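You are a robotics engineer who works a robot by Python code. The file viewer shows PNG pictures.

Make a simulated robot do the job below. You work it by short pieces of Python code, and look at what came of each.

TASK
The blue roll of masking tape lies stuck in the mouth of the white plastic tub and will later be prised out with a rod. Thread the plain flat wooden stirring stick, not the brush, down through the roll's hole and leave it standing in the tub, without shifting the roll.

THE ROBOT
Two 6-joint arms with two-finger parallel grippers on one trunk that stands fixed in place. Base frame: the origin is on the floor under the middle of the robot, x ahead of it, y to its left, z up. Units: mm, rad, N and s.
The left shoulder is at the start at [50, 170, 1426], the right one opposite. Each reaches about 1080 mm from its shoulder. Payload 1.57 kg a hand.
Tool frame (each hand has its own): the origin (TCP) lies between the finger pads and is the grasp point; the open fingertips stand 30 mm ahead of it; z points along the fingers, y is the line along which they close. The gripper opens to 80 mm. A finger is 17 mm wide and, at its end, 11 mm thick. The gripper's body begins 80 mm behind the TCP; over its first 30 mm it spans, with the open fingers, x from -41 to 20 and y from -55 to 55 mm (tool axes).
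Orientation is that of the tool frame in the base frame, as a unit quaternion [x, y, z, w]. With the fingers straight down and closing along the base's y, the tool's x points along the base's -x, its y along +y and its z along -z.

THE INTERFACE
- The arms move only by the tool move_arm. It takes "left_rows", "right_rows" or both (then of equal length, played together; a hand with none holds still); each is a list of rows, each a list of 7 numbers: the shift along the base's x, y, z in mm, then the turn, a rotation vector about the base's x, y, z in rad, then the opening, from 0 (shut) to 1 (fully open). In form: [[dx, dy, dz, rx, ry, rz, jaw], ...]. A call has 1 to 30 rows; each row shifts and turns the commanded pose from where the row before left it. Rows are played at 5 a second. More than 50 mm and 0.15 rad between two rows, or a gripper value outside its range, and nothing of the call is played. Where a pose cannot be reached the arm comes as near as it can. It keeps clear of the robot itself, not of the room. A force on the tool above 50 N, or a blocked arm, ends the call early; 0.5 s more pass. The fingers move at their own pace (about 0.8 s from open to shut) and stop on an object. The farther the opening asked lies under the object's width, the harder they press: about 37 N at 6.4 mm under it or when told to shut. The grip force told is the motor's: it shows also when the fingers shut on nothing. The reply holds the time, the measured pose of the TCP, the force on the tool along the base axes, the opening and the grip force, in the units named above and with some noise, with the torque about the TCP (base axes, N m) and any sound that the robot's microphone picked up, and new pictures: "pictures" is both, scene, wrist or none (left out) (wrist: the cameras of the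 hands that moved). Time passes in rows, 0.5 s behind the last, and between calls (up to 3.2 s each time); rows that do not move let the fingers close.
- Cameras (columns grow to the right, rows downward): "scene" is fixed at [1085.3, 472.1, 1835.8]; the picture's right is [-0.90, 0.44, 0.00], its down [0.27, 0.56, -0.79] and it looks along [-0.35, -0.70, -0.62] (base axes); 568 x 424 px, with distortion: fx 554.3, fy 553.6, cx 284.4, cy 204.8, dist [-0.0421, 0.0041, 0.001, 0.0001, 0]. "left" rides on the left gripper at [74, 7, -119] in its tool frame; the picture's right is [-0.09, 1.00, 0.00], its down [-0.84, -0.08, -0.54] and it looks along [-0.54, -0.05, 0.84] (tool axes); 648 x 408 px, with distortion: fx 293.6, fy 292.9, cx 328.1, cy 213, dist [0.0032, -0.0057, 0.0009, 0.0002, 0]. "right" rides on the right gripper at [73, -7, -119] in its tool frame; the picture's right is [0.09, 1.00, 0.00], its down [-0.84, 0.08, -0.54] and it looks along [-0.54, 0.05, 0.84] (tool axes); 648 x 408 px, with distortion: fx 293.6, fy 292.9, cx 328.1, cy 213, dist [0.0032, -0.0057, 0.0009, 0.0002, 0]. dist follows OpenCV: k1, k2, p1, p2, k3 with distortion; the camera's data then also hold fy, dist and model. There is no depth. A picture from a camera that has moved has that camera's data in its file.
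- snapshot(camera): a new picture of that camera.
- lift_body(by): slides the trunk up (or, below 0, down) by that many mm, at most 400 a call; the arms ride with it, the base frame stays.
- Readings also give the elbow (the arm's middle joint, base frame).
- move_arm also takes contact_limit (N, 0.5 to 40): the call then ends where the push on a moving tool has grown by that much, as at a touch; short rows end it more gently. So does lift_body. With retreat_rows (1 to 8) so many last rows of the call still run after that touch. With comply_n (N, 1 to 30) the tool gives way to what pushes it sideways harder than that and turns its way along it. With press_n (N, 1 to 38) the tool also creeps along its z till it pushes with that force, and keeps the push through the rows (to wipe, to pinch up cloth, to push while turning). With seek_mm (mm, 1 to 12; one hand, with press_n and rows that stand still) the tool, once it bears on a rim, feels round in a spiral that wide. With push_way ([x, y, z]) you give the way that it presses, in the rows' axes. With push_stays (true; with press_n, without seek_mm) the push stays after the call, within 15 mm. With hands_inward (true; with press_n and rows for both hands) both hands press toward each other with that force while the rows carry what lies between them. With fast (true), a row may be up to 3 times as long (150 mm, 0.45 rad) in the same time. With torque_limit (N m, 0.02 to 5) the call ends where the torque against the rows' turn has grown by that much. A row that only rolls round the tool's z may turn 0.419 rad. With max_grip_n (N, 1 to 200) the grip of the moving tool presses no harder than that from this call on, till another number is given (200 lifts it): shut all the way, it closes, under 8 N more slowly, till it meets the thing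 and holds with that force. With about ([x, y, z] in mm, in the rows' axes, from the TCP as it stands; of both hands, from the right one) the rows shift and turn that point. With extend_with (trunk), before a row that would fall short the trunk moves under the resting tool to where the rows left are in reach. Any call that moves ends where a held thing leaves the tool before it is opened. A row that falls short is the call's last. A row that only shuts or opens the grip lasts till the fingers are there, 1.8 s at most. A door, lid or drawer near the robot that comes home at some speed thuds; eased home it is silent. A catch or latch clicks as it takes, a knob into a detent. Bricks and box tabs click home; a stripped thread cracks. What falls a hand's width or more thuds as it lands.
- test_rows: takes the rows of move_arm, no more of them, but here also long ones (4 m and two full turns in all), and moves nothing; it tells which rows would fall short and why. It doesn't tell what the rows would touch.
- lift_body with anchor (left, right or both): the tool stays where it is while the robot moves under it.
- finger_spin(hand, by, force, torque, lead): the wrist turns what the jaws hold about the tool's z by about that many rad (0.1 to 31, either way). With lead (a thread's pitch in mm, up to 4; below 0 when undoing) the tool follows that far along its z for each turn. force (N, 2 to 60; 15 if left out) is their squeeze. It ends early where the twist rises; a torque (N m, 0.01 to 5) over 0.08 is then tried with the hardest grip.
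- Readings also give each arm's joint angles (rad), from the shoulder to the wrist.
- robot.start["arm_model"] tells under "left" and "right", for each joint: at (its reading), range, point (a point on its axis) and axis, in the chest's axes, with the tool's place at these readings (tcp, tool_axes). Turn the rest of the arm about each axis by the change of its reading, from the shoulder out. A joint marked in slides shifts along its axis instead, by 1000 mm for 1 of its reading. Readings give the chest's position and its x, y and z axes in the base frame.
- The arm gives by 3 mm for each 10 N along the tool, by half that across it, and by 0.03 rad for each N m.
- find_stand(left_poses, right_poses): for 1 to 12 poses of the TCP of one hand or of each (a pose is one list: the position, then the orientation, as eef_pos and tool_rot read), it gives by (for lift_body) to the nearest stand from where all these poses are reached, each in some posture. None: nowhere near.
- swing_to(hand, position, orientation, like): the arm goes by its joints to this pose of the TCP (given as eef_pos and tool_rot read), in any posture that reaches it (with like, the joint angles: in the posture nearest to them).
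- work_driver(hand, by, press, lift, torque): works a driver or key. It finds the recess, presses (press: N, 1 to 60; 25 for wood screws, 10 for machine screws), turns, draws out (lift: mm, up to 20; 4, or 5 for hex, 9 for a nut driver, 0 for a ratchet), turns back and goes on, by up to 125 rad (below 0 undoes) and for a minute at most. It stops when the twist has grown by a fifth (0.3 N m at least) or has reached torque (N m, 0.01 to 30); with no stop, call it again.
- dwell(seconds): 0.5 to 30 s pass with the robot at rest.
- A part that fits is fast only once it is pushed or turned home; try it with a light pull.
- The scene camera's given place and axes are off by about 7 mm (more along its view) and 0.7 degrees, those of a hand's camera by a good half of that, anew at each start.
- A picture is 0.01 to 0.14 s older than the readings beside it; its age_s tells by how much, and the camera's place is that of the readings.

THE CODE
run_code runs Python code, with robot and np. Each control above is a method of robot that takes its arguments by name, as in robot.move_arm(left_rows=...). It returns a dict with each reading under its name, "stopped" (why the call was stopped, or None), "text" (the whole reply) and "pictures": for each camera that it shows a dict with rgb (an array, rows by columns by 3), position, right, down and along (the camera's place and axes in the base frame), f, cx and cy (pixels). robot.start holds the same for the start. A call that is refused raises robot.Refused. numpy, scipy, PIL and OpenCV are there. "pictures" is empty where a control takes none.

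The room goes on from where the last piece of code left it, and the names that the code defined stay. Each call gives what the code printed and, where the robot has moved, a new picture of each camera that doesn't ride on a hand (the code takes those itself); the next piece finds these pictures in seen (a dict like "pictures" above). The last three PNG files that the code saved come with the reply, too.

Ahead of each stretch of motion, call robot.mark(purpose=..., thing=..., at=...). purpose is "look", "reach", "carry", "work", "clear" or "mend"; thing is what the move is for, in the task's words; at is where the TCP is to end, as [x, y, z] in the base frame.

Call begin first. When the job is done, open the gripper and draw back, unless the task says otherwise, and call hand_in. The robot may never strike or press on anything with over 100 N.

Request:
begin()

```text
The code runs in /workdir/runs/start0.
time_s: 0.0
left_eef_pos: [696.3, -107.6, 1203.8]
left_tool_rot: [-0.001, 1.0, 0.001, -0.001]
left_contact_force: [-0.1, -0.3, 0.8]
left_moment: [0.02, 0.01, -0.01]
left_width: 79.7
left_finger_force: 0.0
left_joint angles: [-0.405, 0.0, 0.131, 0.169, 0.0, -1.571, 0.405]
left_elbow: [599.2, -68.4, 1424.8]
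right_eef_pos: [453.3, -474.2, 1204.5]
right_tool_rot: [0.0, 1.0, 0.0, -0.001]
right_contact_force: [0.2, 0.4, -0.4]
right_moment: [0.02, -0.01, 0.01]
right_width: 80.1
right_finger_force: 0.1
right_joint angles: [0.646, 0.0, 0.061, 0.044, 0.0, -1.571, -0.646]
right_elbow: [373.8, -414.8, 1425.8]
trunk travel left (down, up): [-931.0, 39.0]
chest position: [2.0, -1.6, 1426.5]
chest axes: [[1.0, 0.0, -0.0012], [0.0, 1.0, 0.0009], [0.0012, -0.0009, 1.0]]
at 0 s; pictures: scene
```

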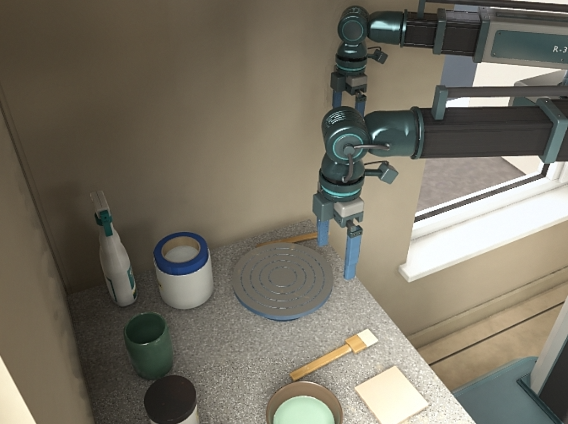

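```python
from PIL import Image
import json
print(robot.start.keys())
print(robot.start["arm_model"])
P={}
for c in ["scene","left","right"]:
    r=robot.snapshot(camera=c)
    p=r["pictures"][c]; P[c]=p
    print(c,{k:v for k,v in p.items() if k!='rgb'})
    im=Image.fromarray(p["rgb"]); im.resize((im.width*2,im.height*2),Image.LANCZOS).save(f"{c}0.png")
```

```text
dict_keys(['stopped', 'text', 'time_s', 'left_eef_pos', 'left_tool_rot', 'left_contact_force', 'left_moment', 'left_width', 'left_finger_force', 'left_joint angles', 'left_elbow', 'right_eef_pos', 'right_tool_rot', 'right_contact_force', 'right_moment', 'right_width', 'right_finger_force', 'right_joint angles', 'right_elbow', 'trunk travel left (down, up)', 'chest position', 'chest axes', 'pictures', 'arm_model'])
{'left': {'at': [-0.40492, 0.0, 0.13142, 0.17, 0.0, -1.5708, 0.40492], 'range': [[-1.8675, 1.8675], [0.0, 0.0], [0.0, 0.24435], [0.0, 0.24435], [-2.86234, 2.86234], [-2.00713, 2.00713], [-3.00197, 3.00197]], 'point': [[48.5, 171.2, -109.4], [48.3, 171.2, 0.6], [426.5, 9.1, 1.2], [601.1, -65.7, 1.5], [601.1, -65.7, 1.5], [693.0, -105.1, 1.6], [693.1, -105.2, -63.4]], 'axis': [[-0.0012, 0.0009, 1.0], [0.0, 0.0, 0.0], [0.9191, -0.394, 0.0014], [0.9191, -0.394, 0.0014], [-0.9191, 0.394, -0.0014], [-0.394, -0.9191, 0.0003], [-0.0011, 0.0008, 1.0]], 'slides': [False, False, True, True, False, False, False], 'tcp': [693.3, -105.3, -218.4], 'tool_axes': [[-1.0, 0.0001, -0.0011], [0.0001, 1.0, -0.0008], [0.0011, -0.0008, -1.0]]}, 'right': {'at': [0.6463, 0.00017, 0.06039, 0.04398, -0.00017, -1.5708, -0.6463], 'range': [[-1.8675, 1.8675], [0.0, 0.0], [0.0, 0.24435], [0.0, 0.24435], [-2.86234, 2.86234], [-2.00713, 2.00713], [-3.00197, 3.00197]], 'point': [[48.5, -168.8, -109.1], [48.3, -168.8, 0.9], [320.0,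 -373.7, 1.4], [371.1, -412.3, 1.5], [371.1, -412.3, 1.5], [450.9, -472.5, 1.7], [451.0, -472.5, -63.3]], 'axis': [[0.0012, -0.0009, -1.0], [0.0, 0.0, 0.0], [0.7983, -0.6023, 0.0015], [0.7983, -0.6023, 0.0015], [0.7983, -0.6023, 0.0015], [-0.6023, -0.7983, 0.0001], [0.0011, -0.0009, -1.0]], 'slides': [False, False, True, True, False, False, False], 'tcp': [451.2, -472.7, -218.3], 'tool_axes': [[-1.0, 0.0, -0.0011], [0.0, 1.0, -0.0009], [0.0011, -0.0009, -1.0]]}}
scene {'position': array([1085.3,  472.1, 1835.8]), 'right': array([-0.8965,  0.4431,  0.    ]), 'down': array([ 0.2744,  0.5552, -0.7851]), 'along': array([-0.3479, -0.7038, -0.6193]), 'f': 554.3, 'cx': 284.4, 'cy': 204.8, 'fy': 553.6, 'dist': array([-0.0421,  0.0041,  0.001 ,  0.0001,  0.    ]), 'model': 'radial', 'age_s': 0.106}
left {'position': array([ 623.2, -101.8, 1324.1]), 'right': array([0.0922, 0.9957, 0.0018]), 'down': array([ 0.8371, -0.0785,  0.5413]), 'along': array([ 0.5391, -0.0484, -0.8409]), 'f': 293.6, 'cx': 328.1, 'cy': 213.0, 'fy': 292.9, 'dist': array([ 0.0032, -0.0057,  0.0009,  0.0002,  0.    ]), 'model': 'radial', 'age_s': 0.084}
right {'position': array([ 381. , -482.1, 1322.7]), 'right': array([-0.0917,  0.9957,  0.002 ]), 'down': array([0.8371, 0.076 , 0.5418]), 'along': array([ 0.5393,  0.0514, -0.8405]), 'f': 293.6, 'cx': 328.1, 'cy': 213.0, 'fy': 292.9, 'dist': array([ 0.0032, -0.0057,  0.0009,  0.0002,  0.    ]), 'model': 'radial', 'age_s': 0.098}
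at 0 s; pictures: scene0.png, left0.png, right0.png
```

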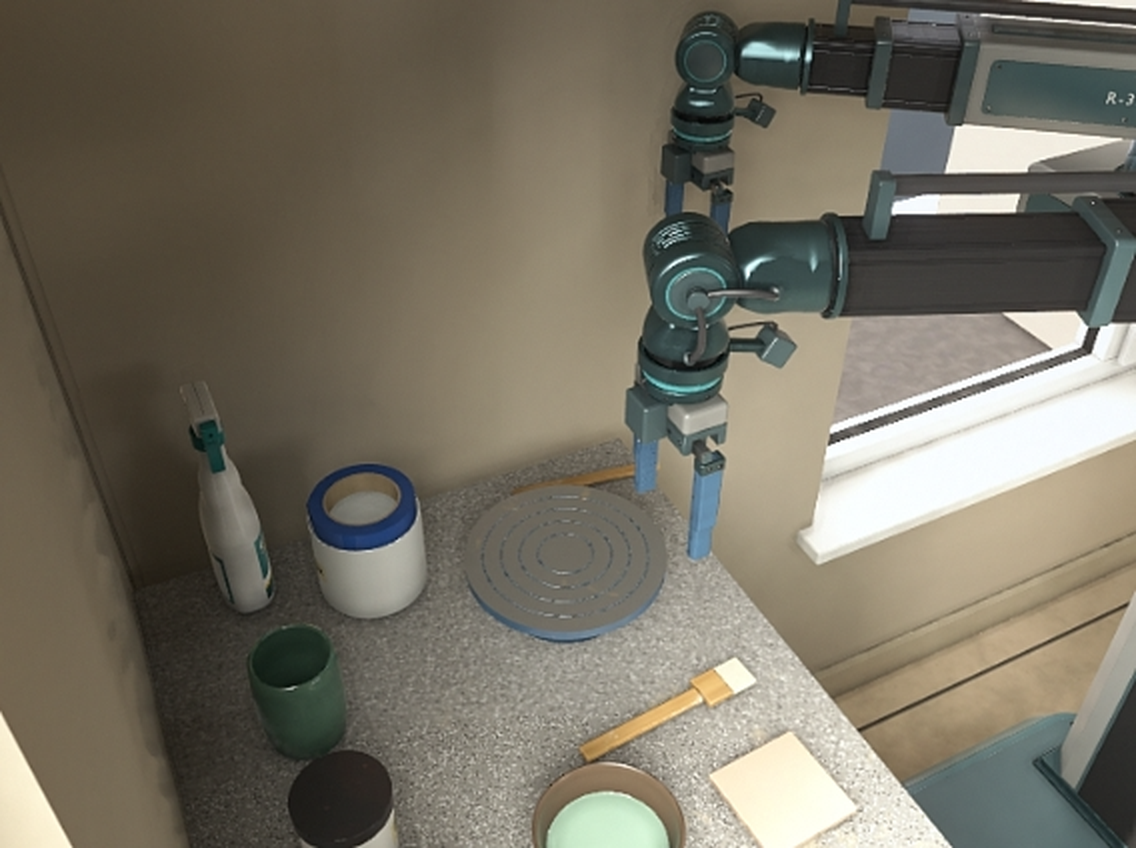

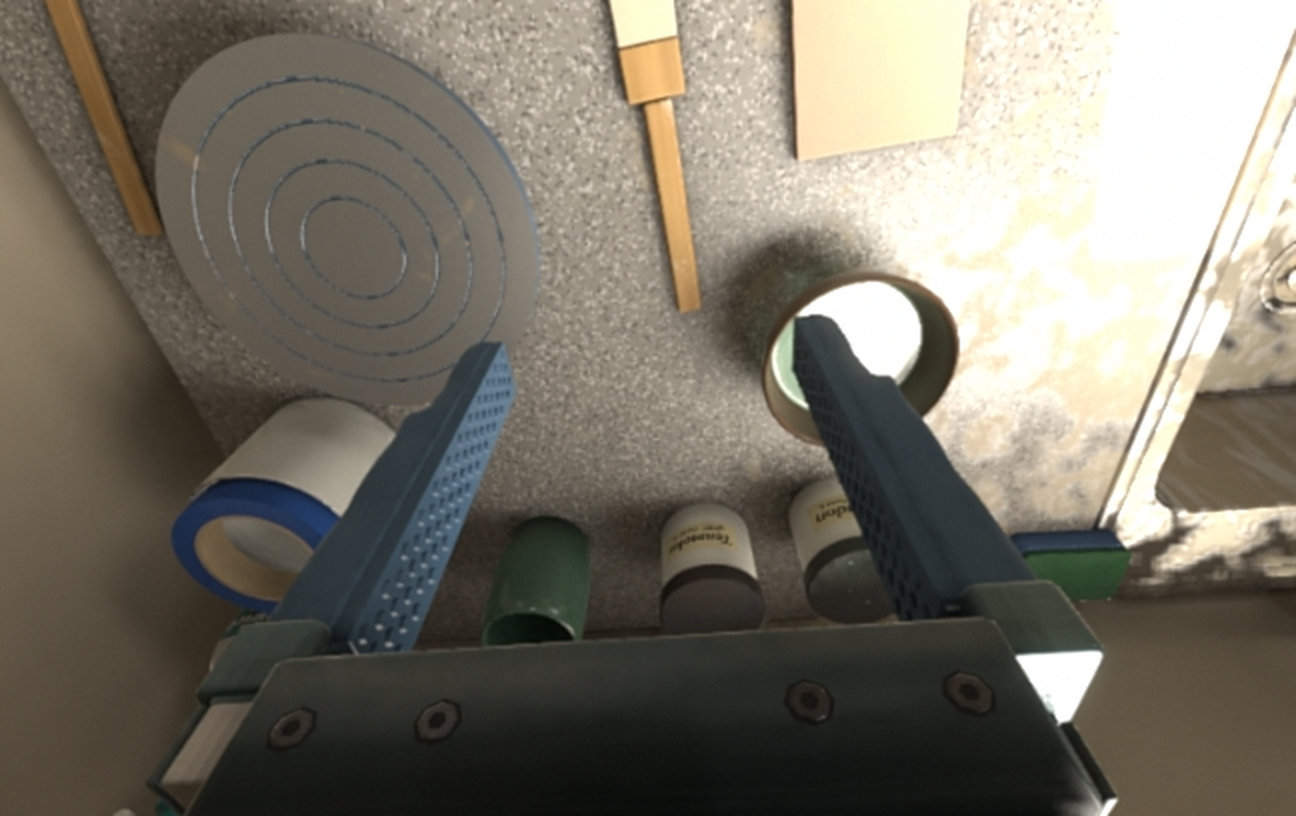

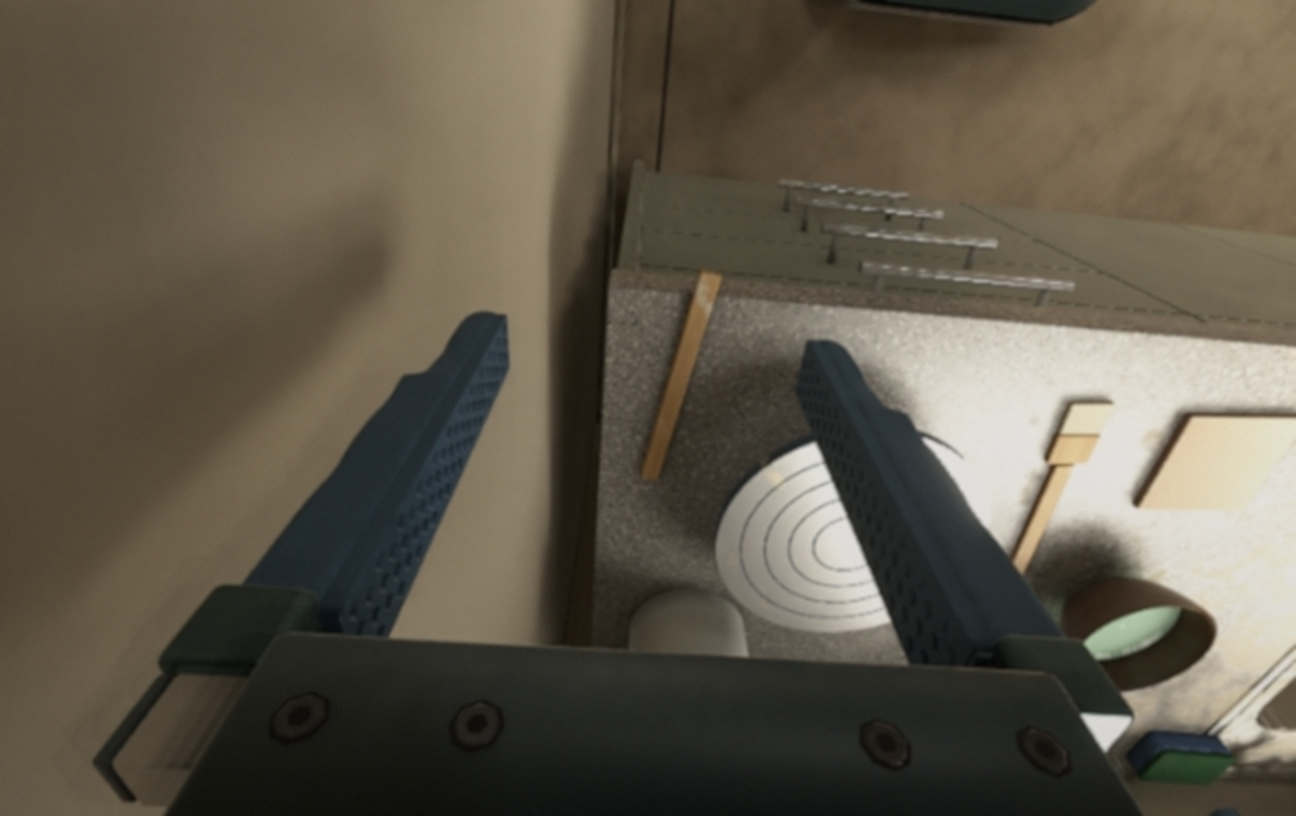

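```python
import cv2
from scipy.spatial.transform import Rotation as R
def crop(p,box,s,name,grid=10):
    im=Image.fromarray(p["rgb"]).crop(box); im=im.resize((im.width*s,im.height*s),Image.BICUBIC)
    a=np.array(im).copy()
    x0,y0,x1,y1=box
    for x in range((x0//grid+1)*grid,x1,grid):
        X=int((x-x0+0.5)*s); cv2.line(a,(X,0),(X,6),(255,255,0),1)
        if x%(2*grid)==0: cv2.putText(a,str(x),(X-12,18),0,0.4,(255,255,0),1)
    for y in range((y0//grid+1)*grid,y1,grid):
        Y=int((y-y0+0.5)*s); cv2.line(a,(0,Y),(6,Y),(255,255,0),1)
        if y%(2*grid)==0: cv2.putText(a,str(y),(8,Y+4),0,0.4,(255,255,0),1)
    Image.fromarray(a).save(name)
def K(p): return np.array([[p['f'],0,p['cx']],[0,p['fy'],p['cy']],[0,0,1.]])
def ray(p,u,v):
    x,y=cv2.undistortPoints(np.array([[[u,v]]],float),K(p),np.array(p['dist'],float))[0,0]
    d=x*p['right']+y*p['down']+p['along']; return np.array(p['position']),d/np.linalg.norm(d)
def proj(p,X):
    X=np.atleast_2d(X)-p['position']; C=np.stack([X@p['right'],X@p['down'],X@p['along']],1)
    return cv2.projectPoints(C.astype(float),np.zeros(3),np.zeros(3),K(p),np.array(p['dist'],float))[0][:,0]
def onz(p,u,v,z):
    o,d=ray(p,u,v); return o+d*(z-o[2])/d[2]
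def tri(obs):
    A=np.zeros((3,3));b=np.zeros(3);rs=[]
    for p,u,v in obs:
        o,d=ray(p,u,v);M=np.eye(3)-np.outer(d,d);A+=M;b+=M@o;rs.append((o,M))
    X=np.linalg.solve(A,b); return X,[round(float(np.linalg.norm(M@(X-o))),1) for o,M in rs]
np.set_printoptions(precision=1,suppress=True)
crop(P['scene'],(130,200,360,330),5,'a.png')
crop(P['right'],(290,110,420,260),7,'b.png')
crop(P['left'],(0,0,220,330),4,'c.png')
```

```text
at 0 s; pictures: a.png, b.png, c.png
```

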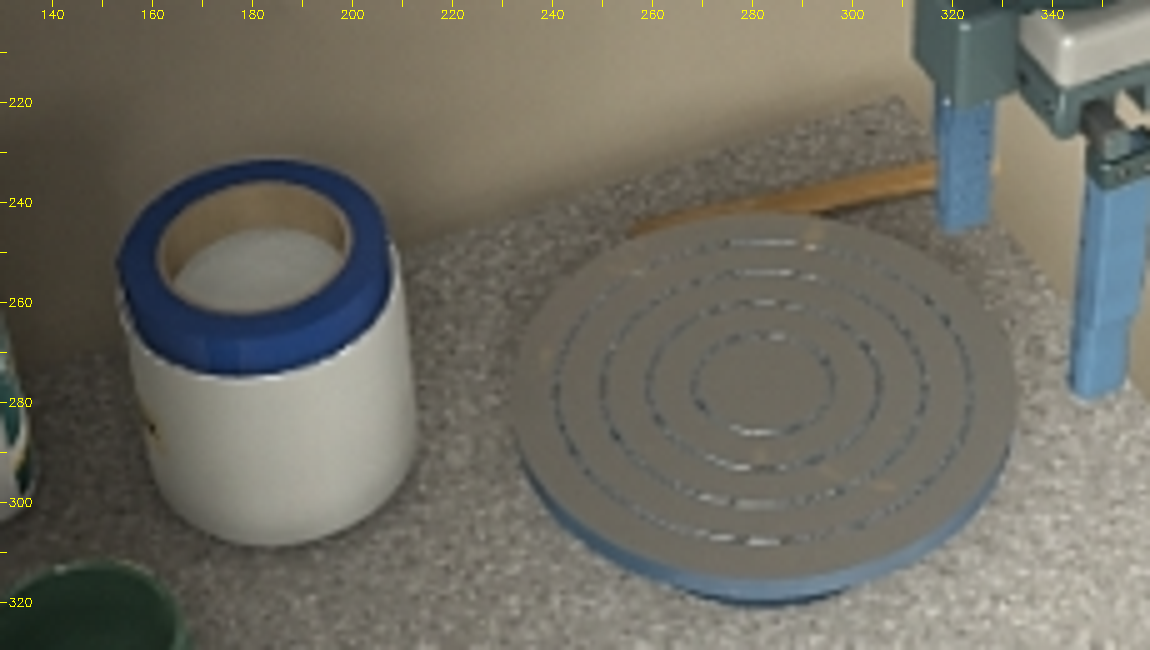

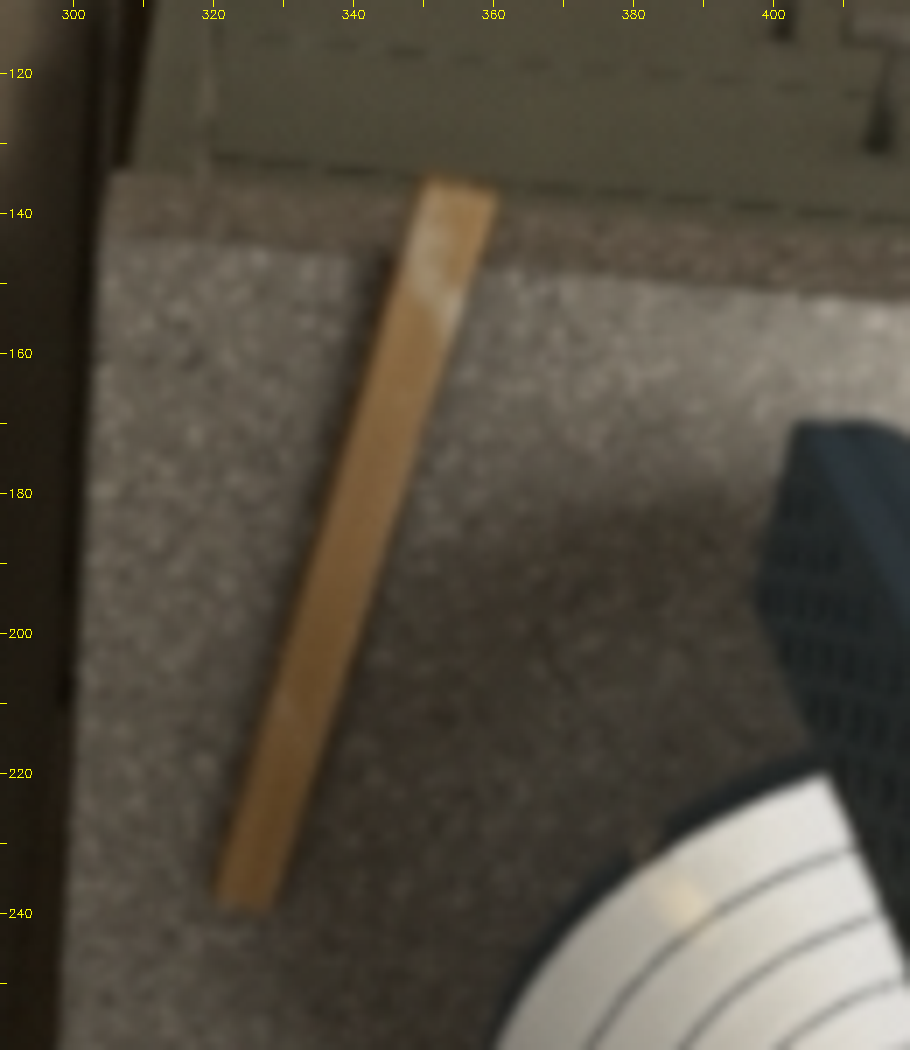

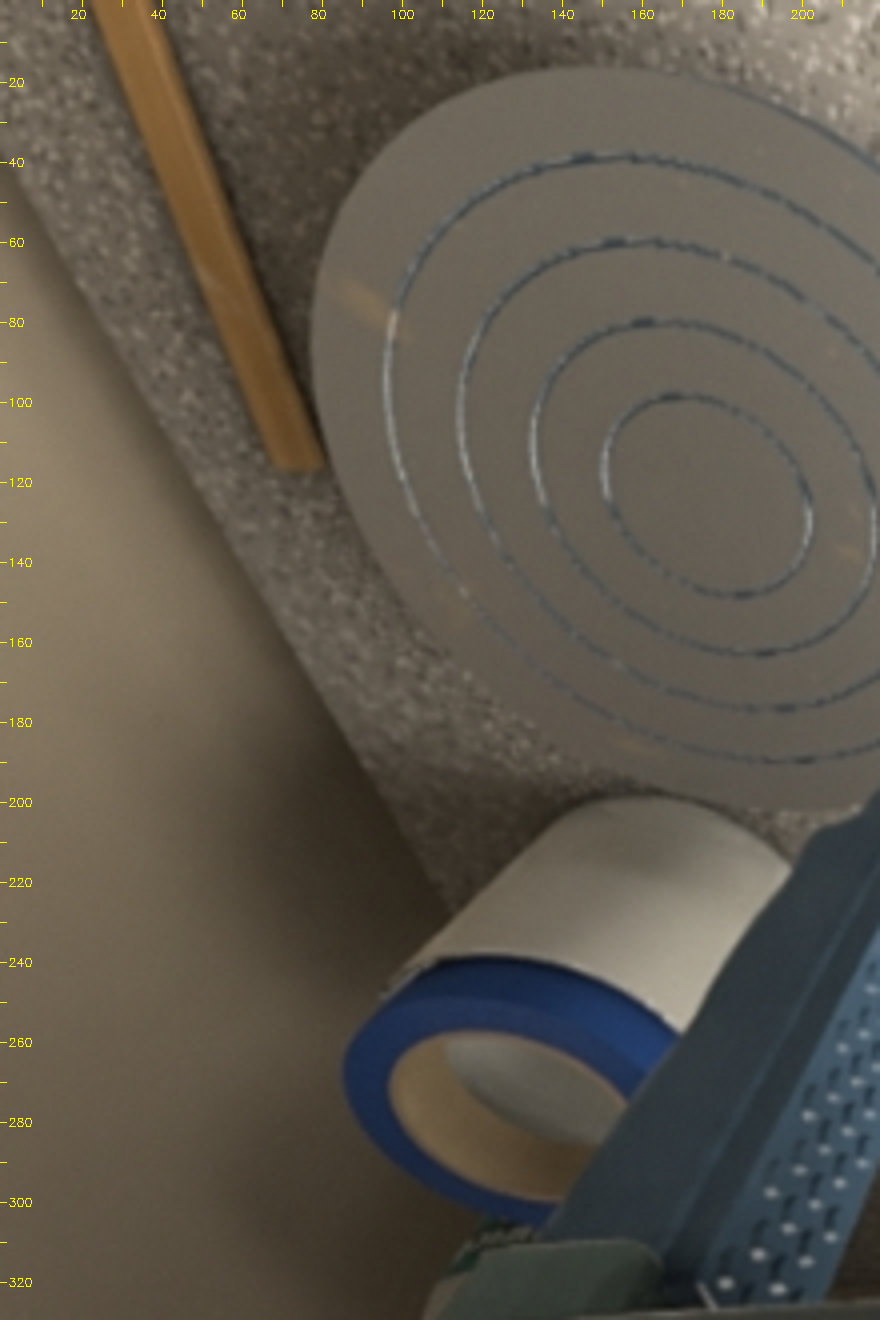

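```python
S,L,Rr=P['scene'],P['left'],P['right']
print('stick far', tri([(L,73,117),(Rr,324.5,239.5)]))
print('brush handle end', tri([(L,345,155),(S,292.5,377)]))
print('tile', tri([(L,399,80),(S,355,388),(Rr,569,252)]))
print('tile2', tri([(S,395,366),(Rr,595,207)]))
print('turntable c', tri([(L,176.5,124),(S,282.3,276.3)]))
print('turntable spot', tri([(L,93,76),(S,292,247),(Rr,387.5,239)]))
print('counter corner', tri([(S,309,219),(Rr,304,144)]))
print('brush ferrule', tri([(L,315,52),(S,353.5,352.5),(Rr,524,231)]))
from scipy.optimize import least_squares
def circ(c,r,n=np.array([0,0,1.]),N=360):
    n=n/np.linalg.norm(n);a=np.cross(n,[0,1,0]);a/=np.linalg.norm(a);b=np.cross(n,a);t=np.linspace(0,2*np.pi,N)
    return c+r*(np.outer(np.cos(t),a)+np.outer(np.sin(t),b))
sp=[(130+x/5-.5,200+y/5-.5) for x,y in [(159,260),(170,228),(205,198),(262,183),(315,192),(345,216),(352,240),(338,275),(300,302),(245,313),(195,303),(168,283)]]
lp=[(x/4-.5,y/4-.5) for x,y in [(390,1085),(405,1052),(440,1035),(485,1032),(540,1044),(590,1070),(620,1098),(405,1130),(450,1170),(500,1192),(550,1200)]]
def res(x):
    c=x[:3];out=[]
    for p,pts in((S,sp),(L,lp)):
        for u,v in pts:
            q=onz(p,u,v,c[2]);out.append(np.linalg.norm(q[:2]-c[:2])-x[3])
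    return out
f=least_squares(res,[900,-400,1050,38]);print(f.x,np.round(f.fun,1))
```

```text
stick far (array([ 696.9, -458.2,  916. ]), [0.6, 0.6])
brush handle end (array([789.5, -91. , 907.4]), [0.1, 0.1])
tile (array([692. , -13.5, 910.4]), [1.5, 2.8, 3.7])
tile2 (array([595.3, -20.3, 910.3]), [2.4, 2.4])
turntable c (array([ 709.3, -297.8,  959.3]), [0.7, 0.7])
turntable spot (array([ 648.7, -366.4,  966.2]), [2.0, 2.3, 1.0])
counter corner (array([ 531.5, -502.8,  905.4]), [0.2, 0.2])
brush ferrule (array([ 651.3, -107.7,  898.4]), [12.7, 13.9, 7.0])
[ 897.8 -408.  1027.7   41.1] [ 0.2 -0.2  0.2  0.1 -0.4 -0.4 -0.3  0.1  0.2 -0.4 -0.7 -0.1 -0.3 -0.
  0.   0.2  0.4  0.4  0.3  0.1  0.4  0.3 -0. ]
at 0 s; pictures: none, as the robot has not moved
```

```python
for z in (905,910,915):
    print(z)
    print(' R near',onz(Rr,350.3,135.2,z),onz(Rr,360.6,137.3,z),' far',onz(Rr,320.4,238.5,z),onz(Rr,328,240,z))
    print(' L far',onz(L,68,117,z),onz(L,77,117,z),onz(L,80.3,116.5,z),' L top',onz(L,23.5,0,z),onz(L,36,0,z))
    print(' S',onz(S,256,245,z),onz(S,316,232,z),onz(S,316,237.5,z))
print('edge',onz(Rr,304,144,905),onz(Rr,400,151,905),onz(Rr,600,168,905))
print('wall',onz(Rr,298,260,905),onz(L,5,45,905),onz(L,110,225,905),onz(S,215,249,905),onz(S,68,294,905))
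print('tub bottom',onz(S,184,308.5,905),onz(L,160,198.5,905),onz(Rr,345,294,905))
print('turntable',onz(S,232,278,960),onz(S,333,276,960),onz(S,283,242,960),onz(L,77,90,960),onz(Rr,358,270,960))
print('spray', onz(S,124,305,905), tri([(S,98,193),(L,60,406)]))
sp2=[(130+x/5-.5,200+y/5-.5) for x,y in [(118,262),(130,222),(175,180),(265,159),(335,172),(378,205),(388,240)]]
print([round(np.linalg.norm(onz(S,u,v,1027.7)[:2]-f.x[:2]),1) for u,v in sp2])
crop(P['scene'],(60,170,240,330),6,'a.png')
```

```text
905
 R near [ 512.5 -436.9  905. ] [ 514.2 -421.6  905. ]  far [ 704.6 -465.3  905. ] [ 706.7 -451.4  905. ]
 L far [ 697.7 -474.2  905. ] [ 698.9 -461.6  905. ] [ 698.7 -456.6  905. ]  L top [ 564.1 -451.5  905. ] [ 565.8 -436.7  905. ]
 S [ 697.1 -472.3  905. ] [ 539.8 -449.3  905. ] [ 550.  -430.8  905. ]
910
 R near [ 510.9 -437.5  910. ] [ 512.6 -422.3  910. ]  far [ 700.7 -465.5  910. ] [ 702.8 -451.8  910. ]
 L far [ 696.8 -469.8  910. ] [ 698.  -457.3  910. ] [ 697.8 -452.4  910. ]  L top [ 564.8 -447.3  910. ] [ 566.5 -432.8  910. ]
 S [ 699.2 -467.2  910. ] [ 542.8 -444.4  910. ] [ 552.9 -426.   910. ]
915
 R near [ 509.4 -438.   915. ] [ 511.  -423.1  915. ]  far [ 696.8 -465.7  915. ] [ 698.9 -452.2  915. ]
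 L far [ 695.9 -465.4  915. ] [ 697.1 -453.   915. ] [ 696.9 -448.1  915. ]  L top [ 565.5 -443.2  915. ] [ 567.2 -428.8  915. ]
 S [ 701.3 -462.1  915. ] [ 545.7 -439.4  915. ] [ 555.8 -421.1  915. ]
edge [ 531.8 -502.9  905. ] [ 529.6 -360.   905. ] [528.1 -46.  905. ]
wall [ 759.4 -503.4  905. ] [ 605.1 -503.9  905. ] [ 880.9 -506.2  905. ] [ 793.7 -503.7  905. ] [1146.6 -510.4  905. ]
tub bottom [ 923.1 -353.5  905. ] [ 837.7 -398.2  905. ] [ 843.8 -403.7  905. ]
turntable [ 810.7 -342.   960. ] [ 609.6 -249.5  960. ] [ 658.9 -397.9  960. ] [ 659.5 -397.4  960. ] [ 722.9 -399.4  960. ]
spray [1039.6 -421.8  905. ] (array([1028.5, -516.6, 1136.1]), [9.6, 9.6])
[np.float64(58.6), np.float64(59.3), np.float64(60.4), np.float64(57.4), np.float64(55.8), np.float64(56.0), np.float64(56.2)]
at 0 s; pictures: a.png
```

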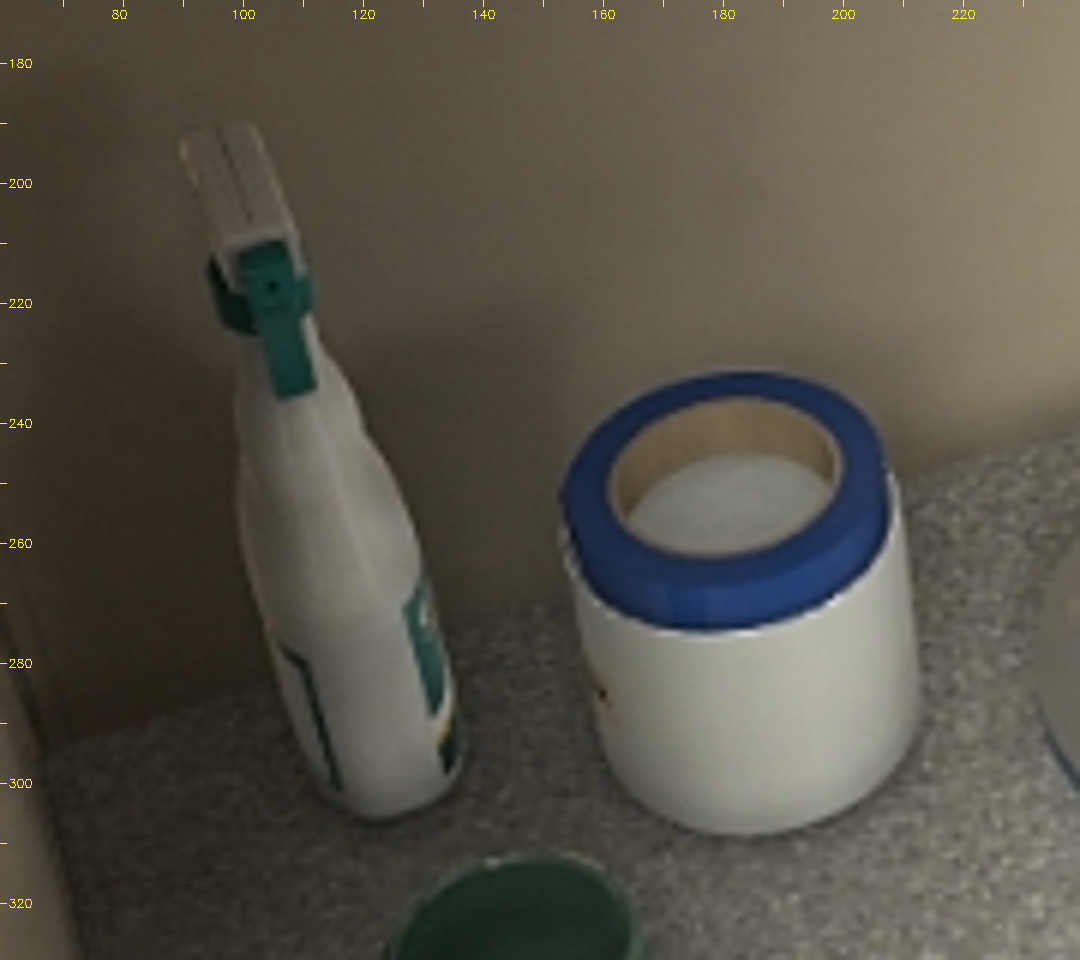

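```python
for uv in [(308,5),(306,100),(313,5),(312,80),(335,5),(330,80),(285,320),(294,320)]:
    print(uv,onz(Rr,*uv,0),onz(Rr,*uv,100))
# handles
for z in (760,800,830,860): print(z,onz(Rr,432,134,z),onz(Rr,536,143,z),onz(Rr,438,145,z),onz(Rr,521,152,z))
crop(Rr,(260,0,560,200),4,'a.png')
r=robot.test_rows(right_rows=[[0,0,-100,0,0,0,1]]);print(r['text'])
r=robot.test_rows(right_rows=[[0,0,-25,0,0,0,1]]);print(r['text'])
r=robot.test_rows(right_rows=[[0,0,-280,0,0,0,1]]);print(r['text'])
r=robot.test_rows(left_rows=[[-266,130,0,0,0,0,1]]);print(r['text'])
```

```text
(308, 5) [ 327.1 -558.7    0. ] [ 331.2 -552.9  100. ]
(306, 100) [ 662.  -548.8    0. ] [ 640.7 -543.8  100. ]
(313, 5) [ 325.4 -540.4    0. ] [ 329.6 -536.   100. ]
(312, 80) [ 580.5 -528.1    0. ] [ 565.4 -524.6  100. ]
(335, 5) [ 318.  -459.8    0. ] [ 322.8 -461.5  100. ]
(330, 80) [ 573.7 -453.8    0. ] [ 559.1 -455.9  100. ]
(285, 320) [2145.9 -619.8    0. ] [2012.5 -609.3  100. ]
(294, 320) [2140.3 -557.     0. ] [2007.3 -551.4  100. ]
760 [ 541.3 -263.4  760. ] [540.1 -53.3 760. ] [ 562.  -245.3  760. ] [560.9 -74.6 760. ]
800 [ 529.9 -279.   800. ] [528.7 -83.8 800. ] [ 549.1 -262.1  800. ] [ 548.1 -103.6  800. ]
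830 [ 521.4 -290.6  830. ] [ 520.3 -106.7  830. ] [ 539.4 -274.8  830. ] [ 538.5 -125.3  830. ]
860 [ 512.8 -302.3  860. ] [ 511.8 -129.5  860. ] [ 529.8 -287.4  860. ] [ 528.9 -147.   860. ]
right hand would fall short: row 1 (row 1: the arm can't take that pose from this posture; short by 99.0 mm and 0.0 rad; the last pose is in reach with the trunk moved by -100.0 mm; with extend_with the robot looks for a place from which the rows are in reach)
right hand would fall short: row 1 (row 1: the arm can't take that pose from this posture; short by 25.0 mm and 0.0 rad; no clear posture reaches the last pose from here; with extend_with the robot looks for a place from which the rows are in reach)
right hand would fall short: row 1 (row 1: the arm can't take that pose from this posture; short by 279.0 mm and 0.0 rad; no clear posture reaches the last pose from here; with extend_with the robot looks for a place from which the rows are in reach)
left hand would fall short: row 1 (row 1: joint 2, 3 at its end (1 is at the shoulder); short by 4.0 mm and 0.0 rad; another posture of the arm reaches the last pose; with extend_with the robot looks for a place from which the rows are in reach)
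at 0 s; pictures: scene, a.png
```

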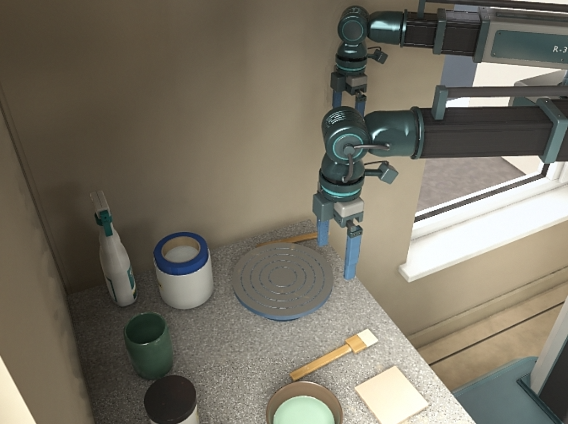

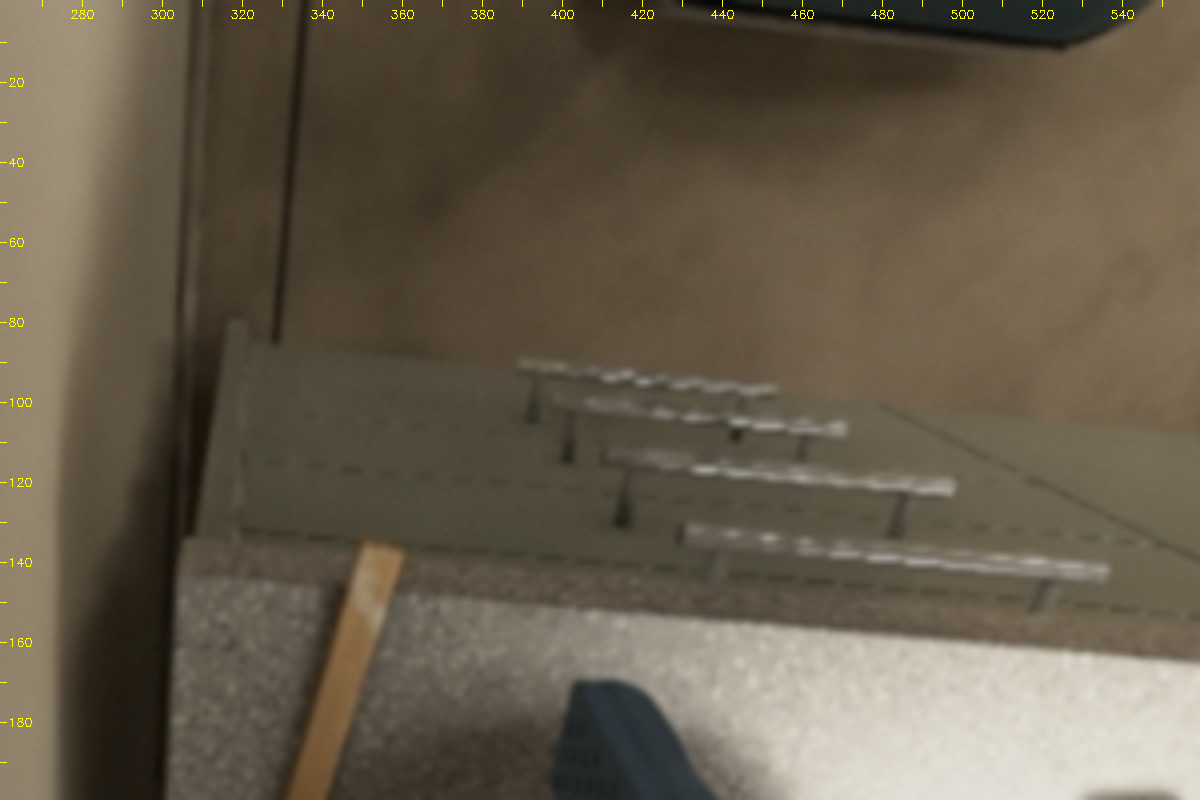

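```python
R0=R.from_quat([0,1,0,0])
def ori(yaw,al): return R.from_euler('z',yaw,degrees=True)*R.from_euler('y',-al,degrees=True)*R0
LW=220.
def ease(N):
    t=np.linspace(0,1,N+1); return 0.35*t+0.65*(3*t*t-2*t**3)
def rows_from(poses,jaws):
    out=[]
    for (p0,r0),(p1,r1),j in zip(poses[:-1],poses[1:],jaws):
        out.append([*map(float,p1-p0),*map(float,(r1*r0.inv()).as_rotvec()),float(j)])
    return out
def wpath(w0,w1,ya0,ya1,N):
    ps=[]
    for s in ease(N):
        ya=np.array(ya0)*(1-s)+np.array(ya1)*s; r=ori(*ya); w=w0*(1-s)+w1*s
        ps.append((w+LW*r.apply([0,0,1]),r))
    return ps
st=robot.start
w0=np.array(st['right_eef_pos'])+[0,0,LW]
YAW,AL=-8.65,36.
zt=ori(YAW,AL).apply([0,0,1]);print(zt*100)
tip=np.array([524,-432.6,906.])
wg=tip-250*zt;print('wrist',wg,np.linalg.norm(wg[:2]-[50.5,-170.4]))
w1=np.array([wg[0],wg[1],w0[2]])
N=10
ps=wpath(w0,w1,(0,0),(YAW,AL),N)
rr=rows_from(ps,np.linspace(1,0.5,N+1)[1:])
l0=np.array(st['left_eef_pos']);l1=np.array([445,30,l0[2]])
lr=rows_from([(l0*(1-s)+l1*s,R0) for s in ease(N)],[1]*N)
print(np.round(rr,2));print(np.round(lr,1))
print(robot.test_rows(left_rows=lr,right_rows=rr)['text'])
```

```text
[ 58.1  -8.8 -80.9]
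wrist [ 378.7 -410.5 1108.3] 406.6688166417432
[[ 3.4  3.3  0.1 -0.  -0.  -0.   0.9]
 [ 5.3  5.   0.7 -0.  -0.1 -0.   0.9]
 [ 6.7  6.   1.8 -0.  -0.1 -0.   0.8]
 [ 7.5  6.3  3.3 -0.  -0.1 -0.   0.8]
 [ 7.6  6.   4.9 -0.  -0.1 -0.   0.8]
 [ 7.   5.4  6.3 -0.  -0.1 -0.   0.7]
 [ 6.   4.5  7.2 -0.  -0.1 -0.   0.7]
 [ 4.7  3.5  7.2 -0.  -0.1 -0.   0.6]
 [ 3.2  2.5  6.3 -0.  -0.1 -0.   0.6]
 [ 1.8  1.5  4.2 -0.  -0.  -0.   0.5]]
[[-13.4   7.3   0.    0.    0.    0.    1. ]
 [-21.2  11.6   0.    0.    0.    0.    1. ]
 [-27.1  14.8  -0.    0.    0.    0.    1. ]
 [-31.   17.    0.    0.    0.    0.    1. ]
 [-33.   18.1   0.    0.    0.    0.    1. ]
 [-33.   18.1   0.    0.    0.    0.    1. ]
 [-31.   17.    0.    0.    0.    0.    1. ]
 [-27.1  14.8   0.    0.    0.    0.    1. ]
 [-21.2  11.6   0.    0.    0.    0.    1. ]
 [-13.4   7.3   0.    0.    0.    0.    1. ]]
every row is in reach
at 0 s; pictures: scene
```

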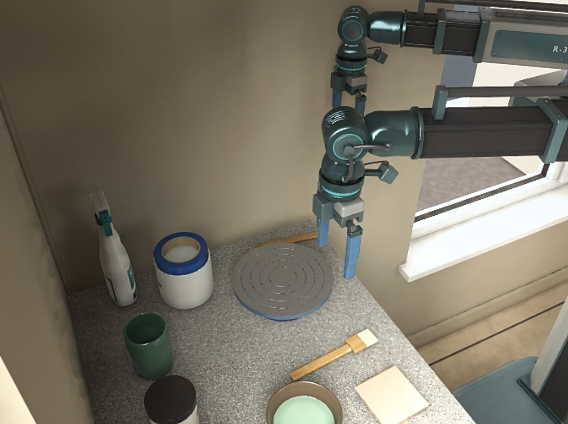

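```python
tcp_g=tip-30*zt
robot.mark(purpose="reach",thing="wooden stirring stick",at=[float(x) for x in tcp_g])
r=robot.move_arm(left_rows=lr,right_rows=rr,pictures="wrist");print(r['text'])
A1=r['pictures']
def sv(p,name,s=2):
    im=Image.fromarray(p["rgb"]); im.resize((im.width*s,im.height*s),Image.LANCZOS).save(name)
sv(A1['right'],'a.png');sv(A1['left'],'b.png')
if r['stopped'] is None and r['left_eef_pos'][0]<455:
    dz=(tcp_g[2]+38)-r['right_eef_pos'][2]
    r=robot.lift_body(by=float(dz));print(r['text'])
    A2=robot.snapshot(camera='right')['pictures']['right'];sv(A2,'c.png')
```

```text
time_s: 3.1
left_eef_pos: [441.2, 30.6, 1204.0]
left_tool_rot: [-0.001, 1.0, 0.001, -0.001]
left_contact_force: [0.1, -0.8, -0.5]
left_moment: [-0.02, 0.0, -0.01]
left_width: 79.7
left_finger_force: 0.1
left_joint angles: [-0.34, 0.0, 0.002, 0.014, 0.0, -1.573, 0.34]
left_elbow: [348.8, 64.5, 1424.7]
right_eef_pos: [508.2, -431.0, 1246.4]
right_tool_rot: [0.07, 0.949, -0.02, 0.305]
right_contact_force: [-0.1, 0.6, 0.0]
right_moment: [0.01, -0.01, 0.01]
right_width: 39.9
right_finger_force: 0.0
right_joint angles: [0.63, 0.0, 0.007, 0.002, 0.325, -1.028, -0.572]
right_elbow: [299.7, -351.7, 1427.5]
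left joints allow a turn about the tool's z of: [3.316, -2.618]
right joints allow a turn about the tool's z of: [3.491, -2.443]
trunk travel left (down, up): [-931.0, 39.0]
chest position: [0.7, -0.3, 1425.3]
chest axes: [[1.0, 0.0, -0.0007], [0.0, 1.0, 0.0006], [0.0007, -0.0006, 1.0]]
time_s: 6.6
left_eef_pos: [441.9, 30.5, 926.5]
left_tool_rot: [-0.001, 1.0, 0.001, -0.001]
left_contact_force: [-0.6, -0.8, 0.1]
left_moment: [-0.01, 0.01, 0.0]
left_width: 79.7
left_finger_force: 0.0
left_joint angles: [-0.34, 0.0, 0.002, 0.014, 0.0, -1.573, 0.34]
left_elbow: [346.0, 64.8, 1144.5]
right_eef_pos: [508.1, -430.8, 968.5]
right_tool_rot: [0.07, 0.949, -0.021, 0.306]
right_contact_force: [-0.2, 0.9, 0.0]
right_moment: [0.0, 0.0, 0.03]
right_width: 39.9
right_finger_force: 0.1
right_joint angles: [0.632, 0.0, 0.007, 0.002, 0.326, -1.028, -0.576]
right_elbow: [298.3, -352.5, 1147.3]
trunk travel left (down, up): [-653.0, 317.0]
chest position: [1.2, 0.2, 1146.2]
chest axes: [[1.0, 0.0, -0.0007], [0.0, 1.0, 0.0006], [0.0007, -0.0006, 1.0]]
at 7 s; pictures: scene, a.png, b.png, c.png
```

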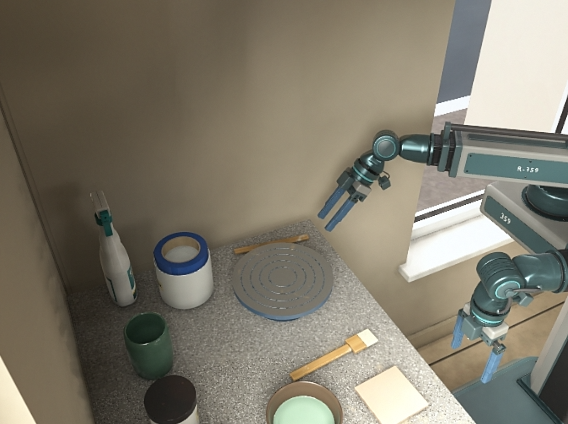

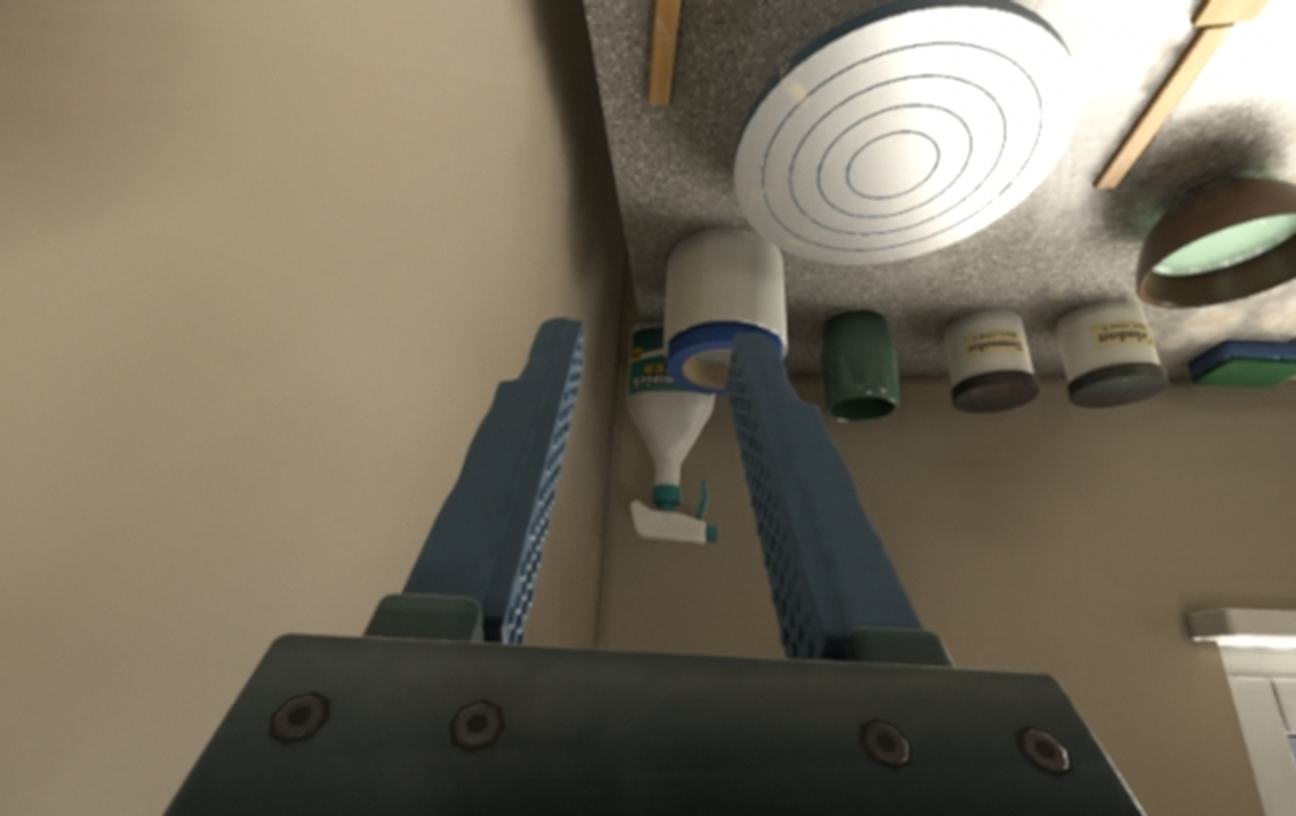

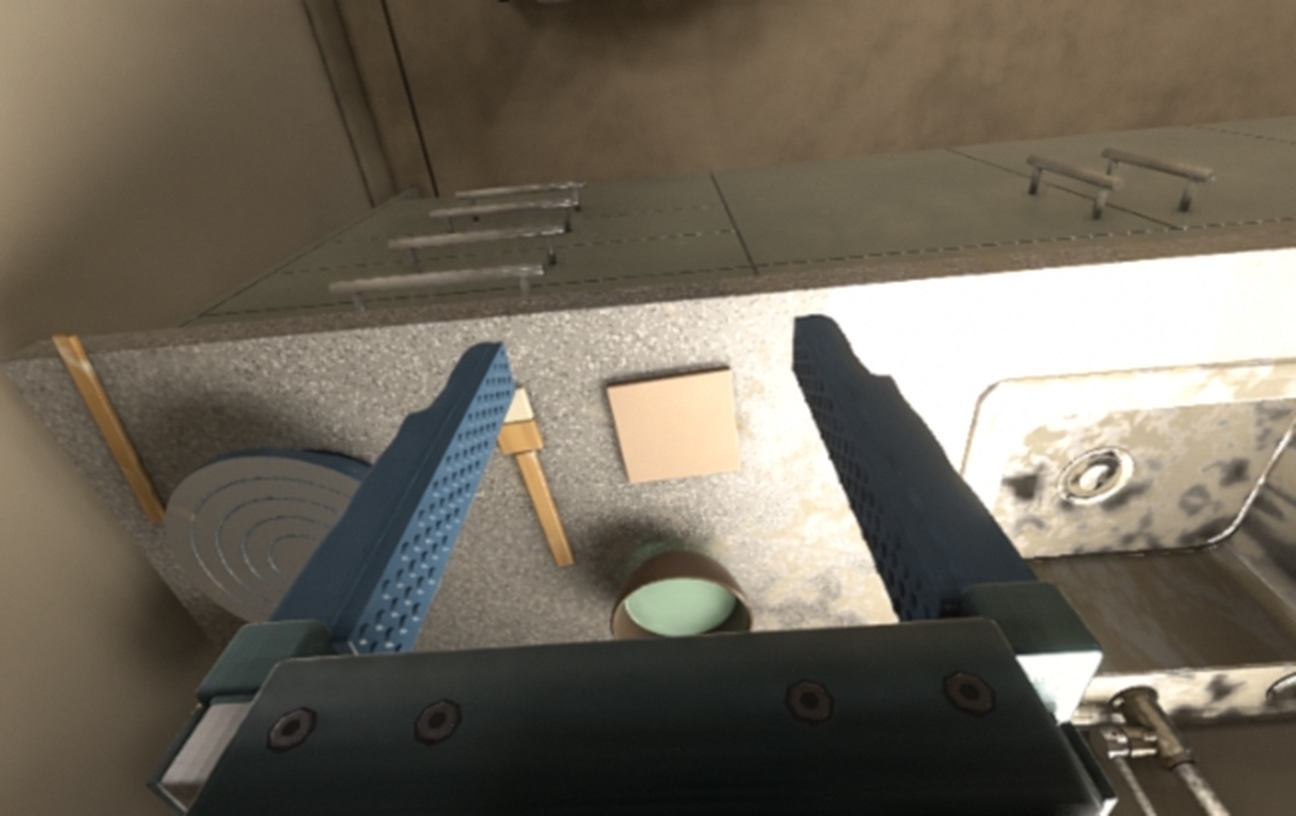

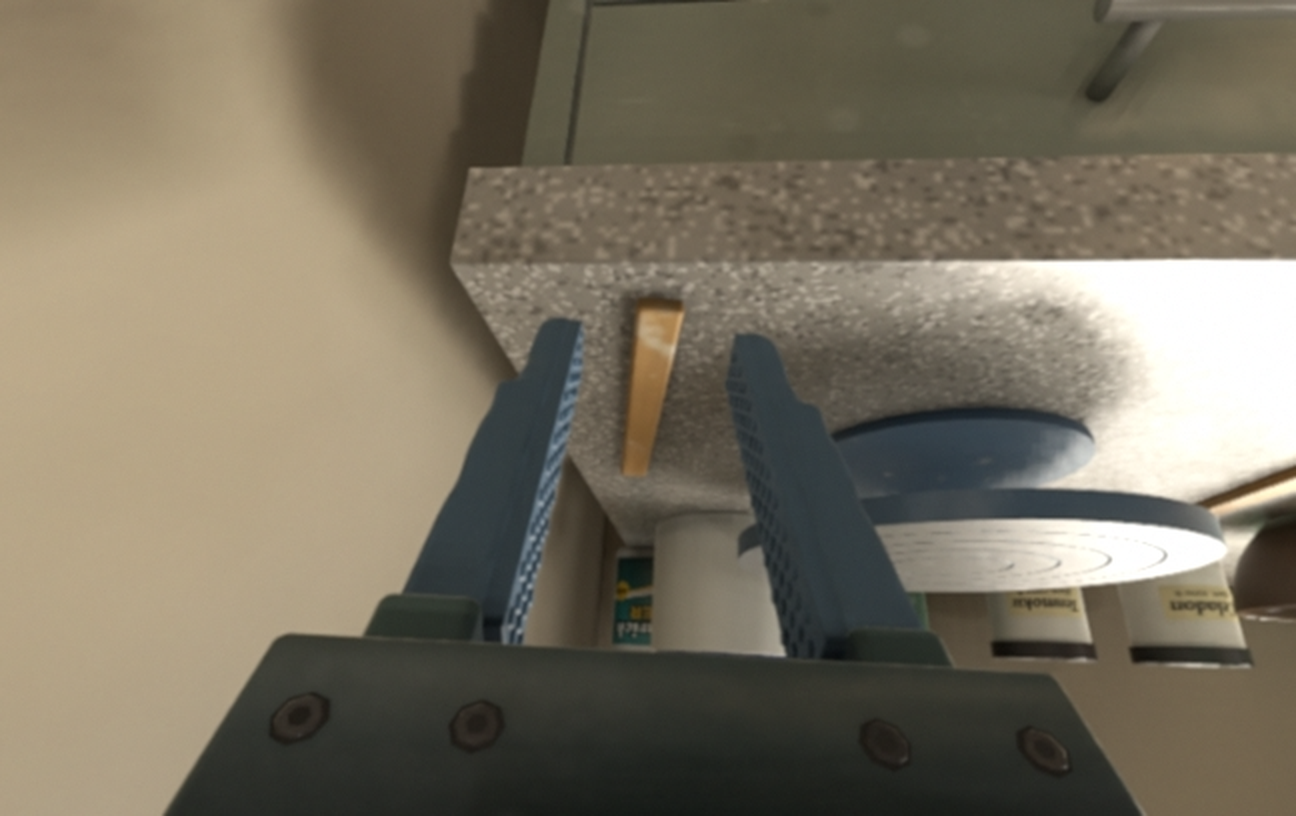

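```python
S2=seen['scene']
crop(A2,(270,110,400,260),7,'a.png')
crop(S2,(220,190,360,270),8,'b.png')
crop(A1['left'],(0,150,110,280),8,'c.png')
print({k:v for k,v in A2.items() if k!='rgb'})
```

```text
{'position': array([ 379.6, -419.4, 1021.9]), 'right': array([ 0.1,  1. , -0.1]), 'down': array([0.4, 0. , 0.9]), 'along': array([ 0.9, -0.1, -0.4]), 'f': 293.6, 'cx': 328.1, 'cy': 213.0, 'fy': 292.9, 'dist': array([ 0., -0.,  0.,  0.,  0.]), 'model': 'radial', 'age_s': 0.079}
at 7 s; pictures: a.png, b.png, c.png
```

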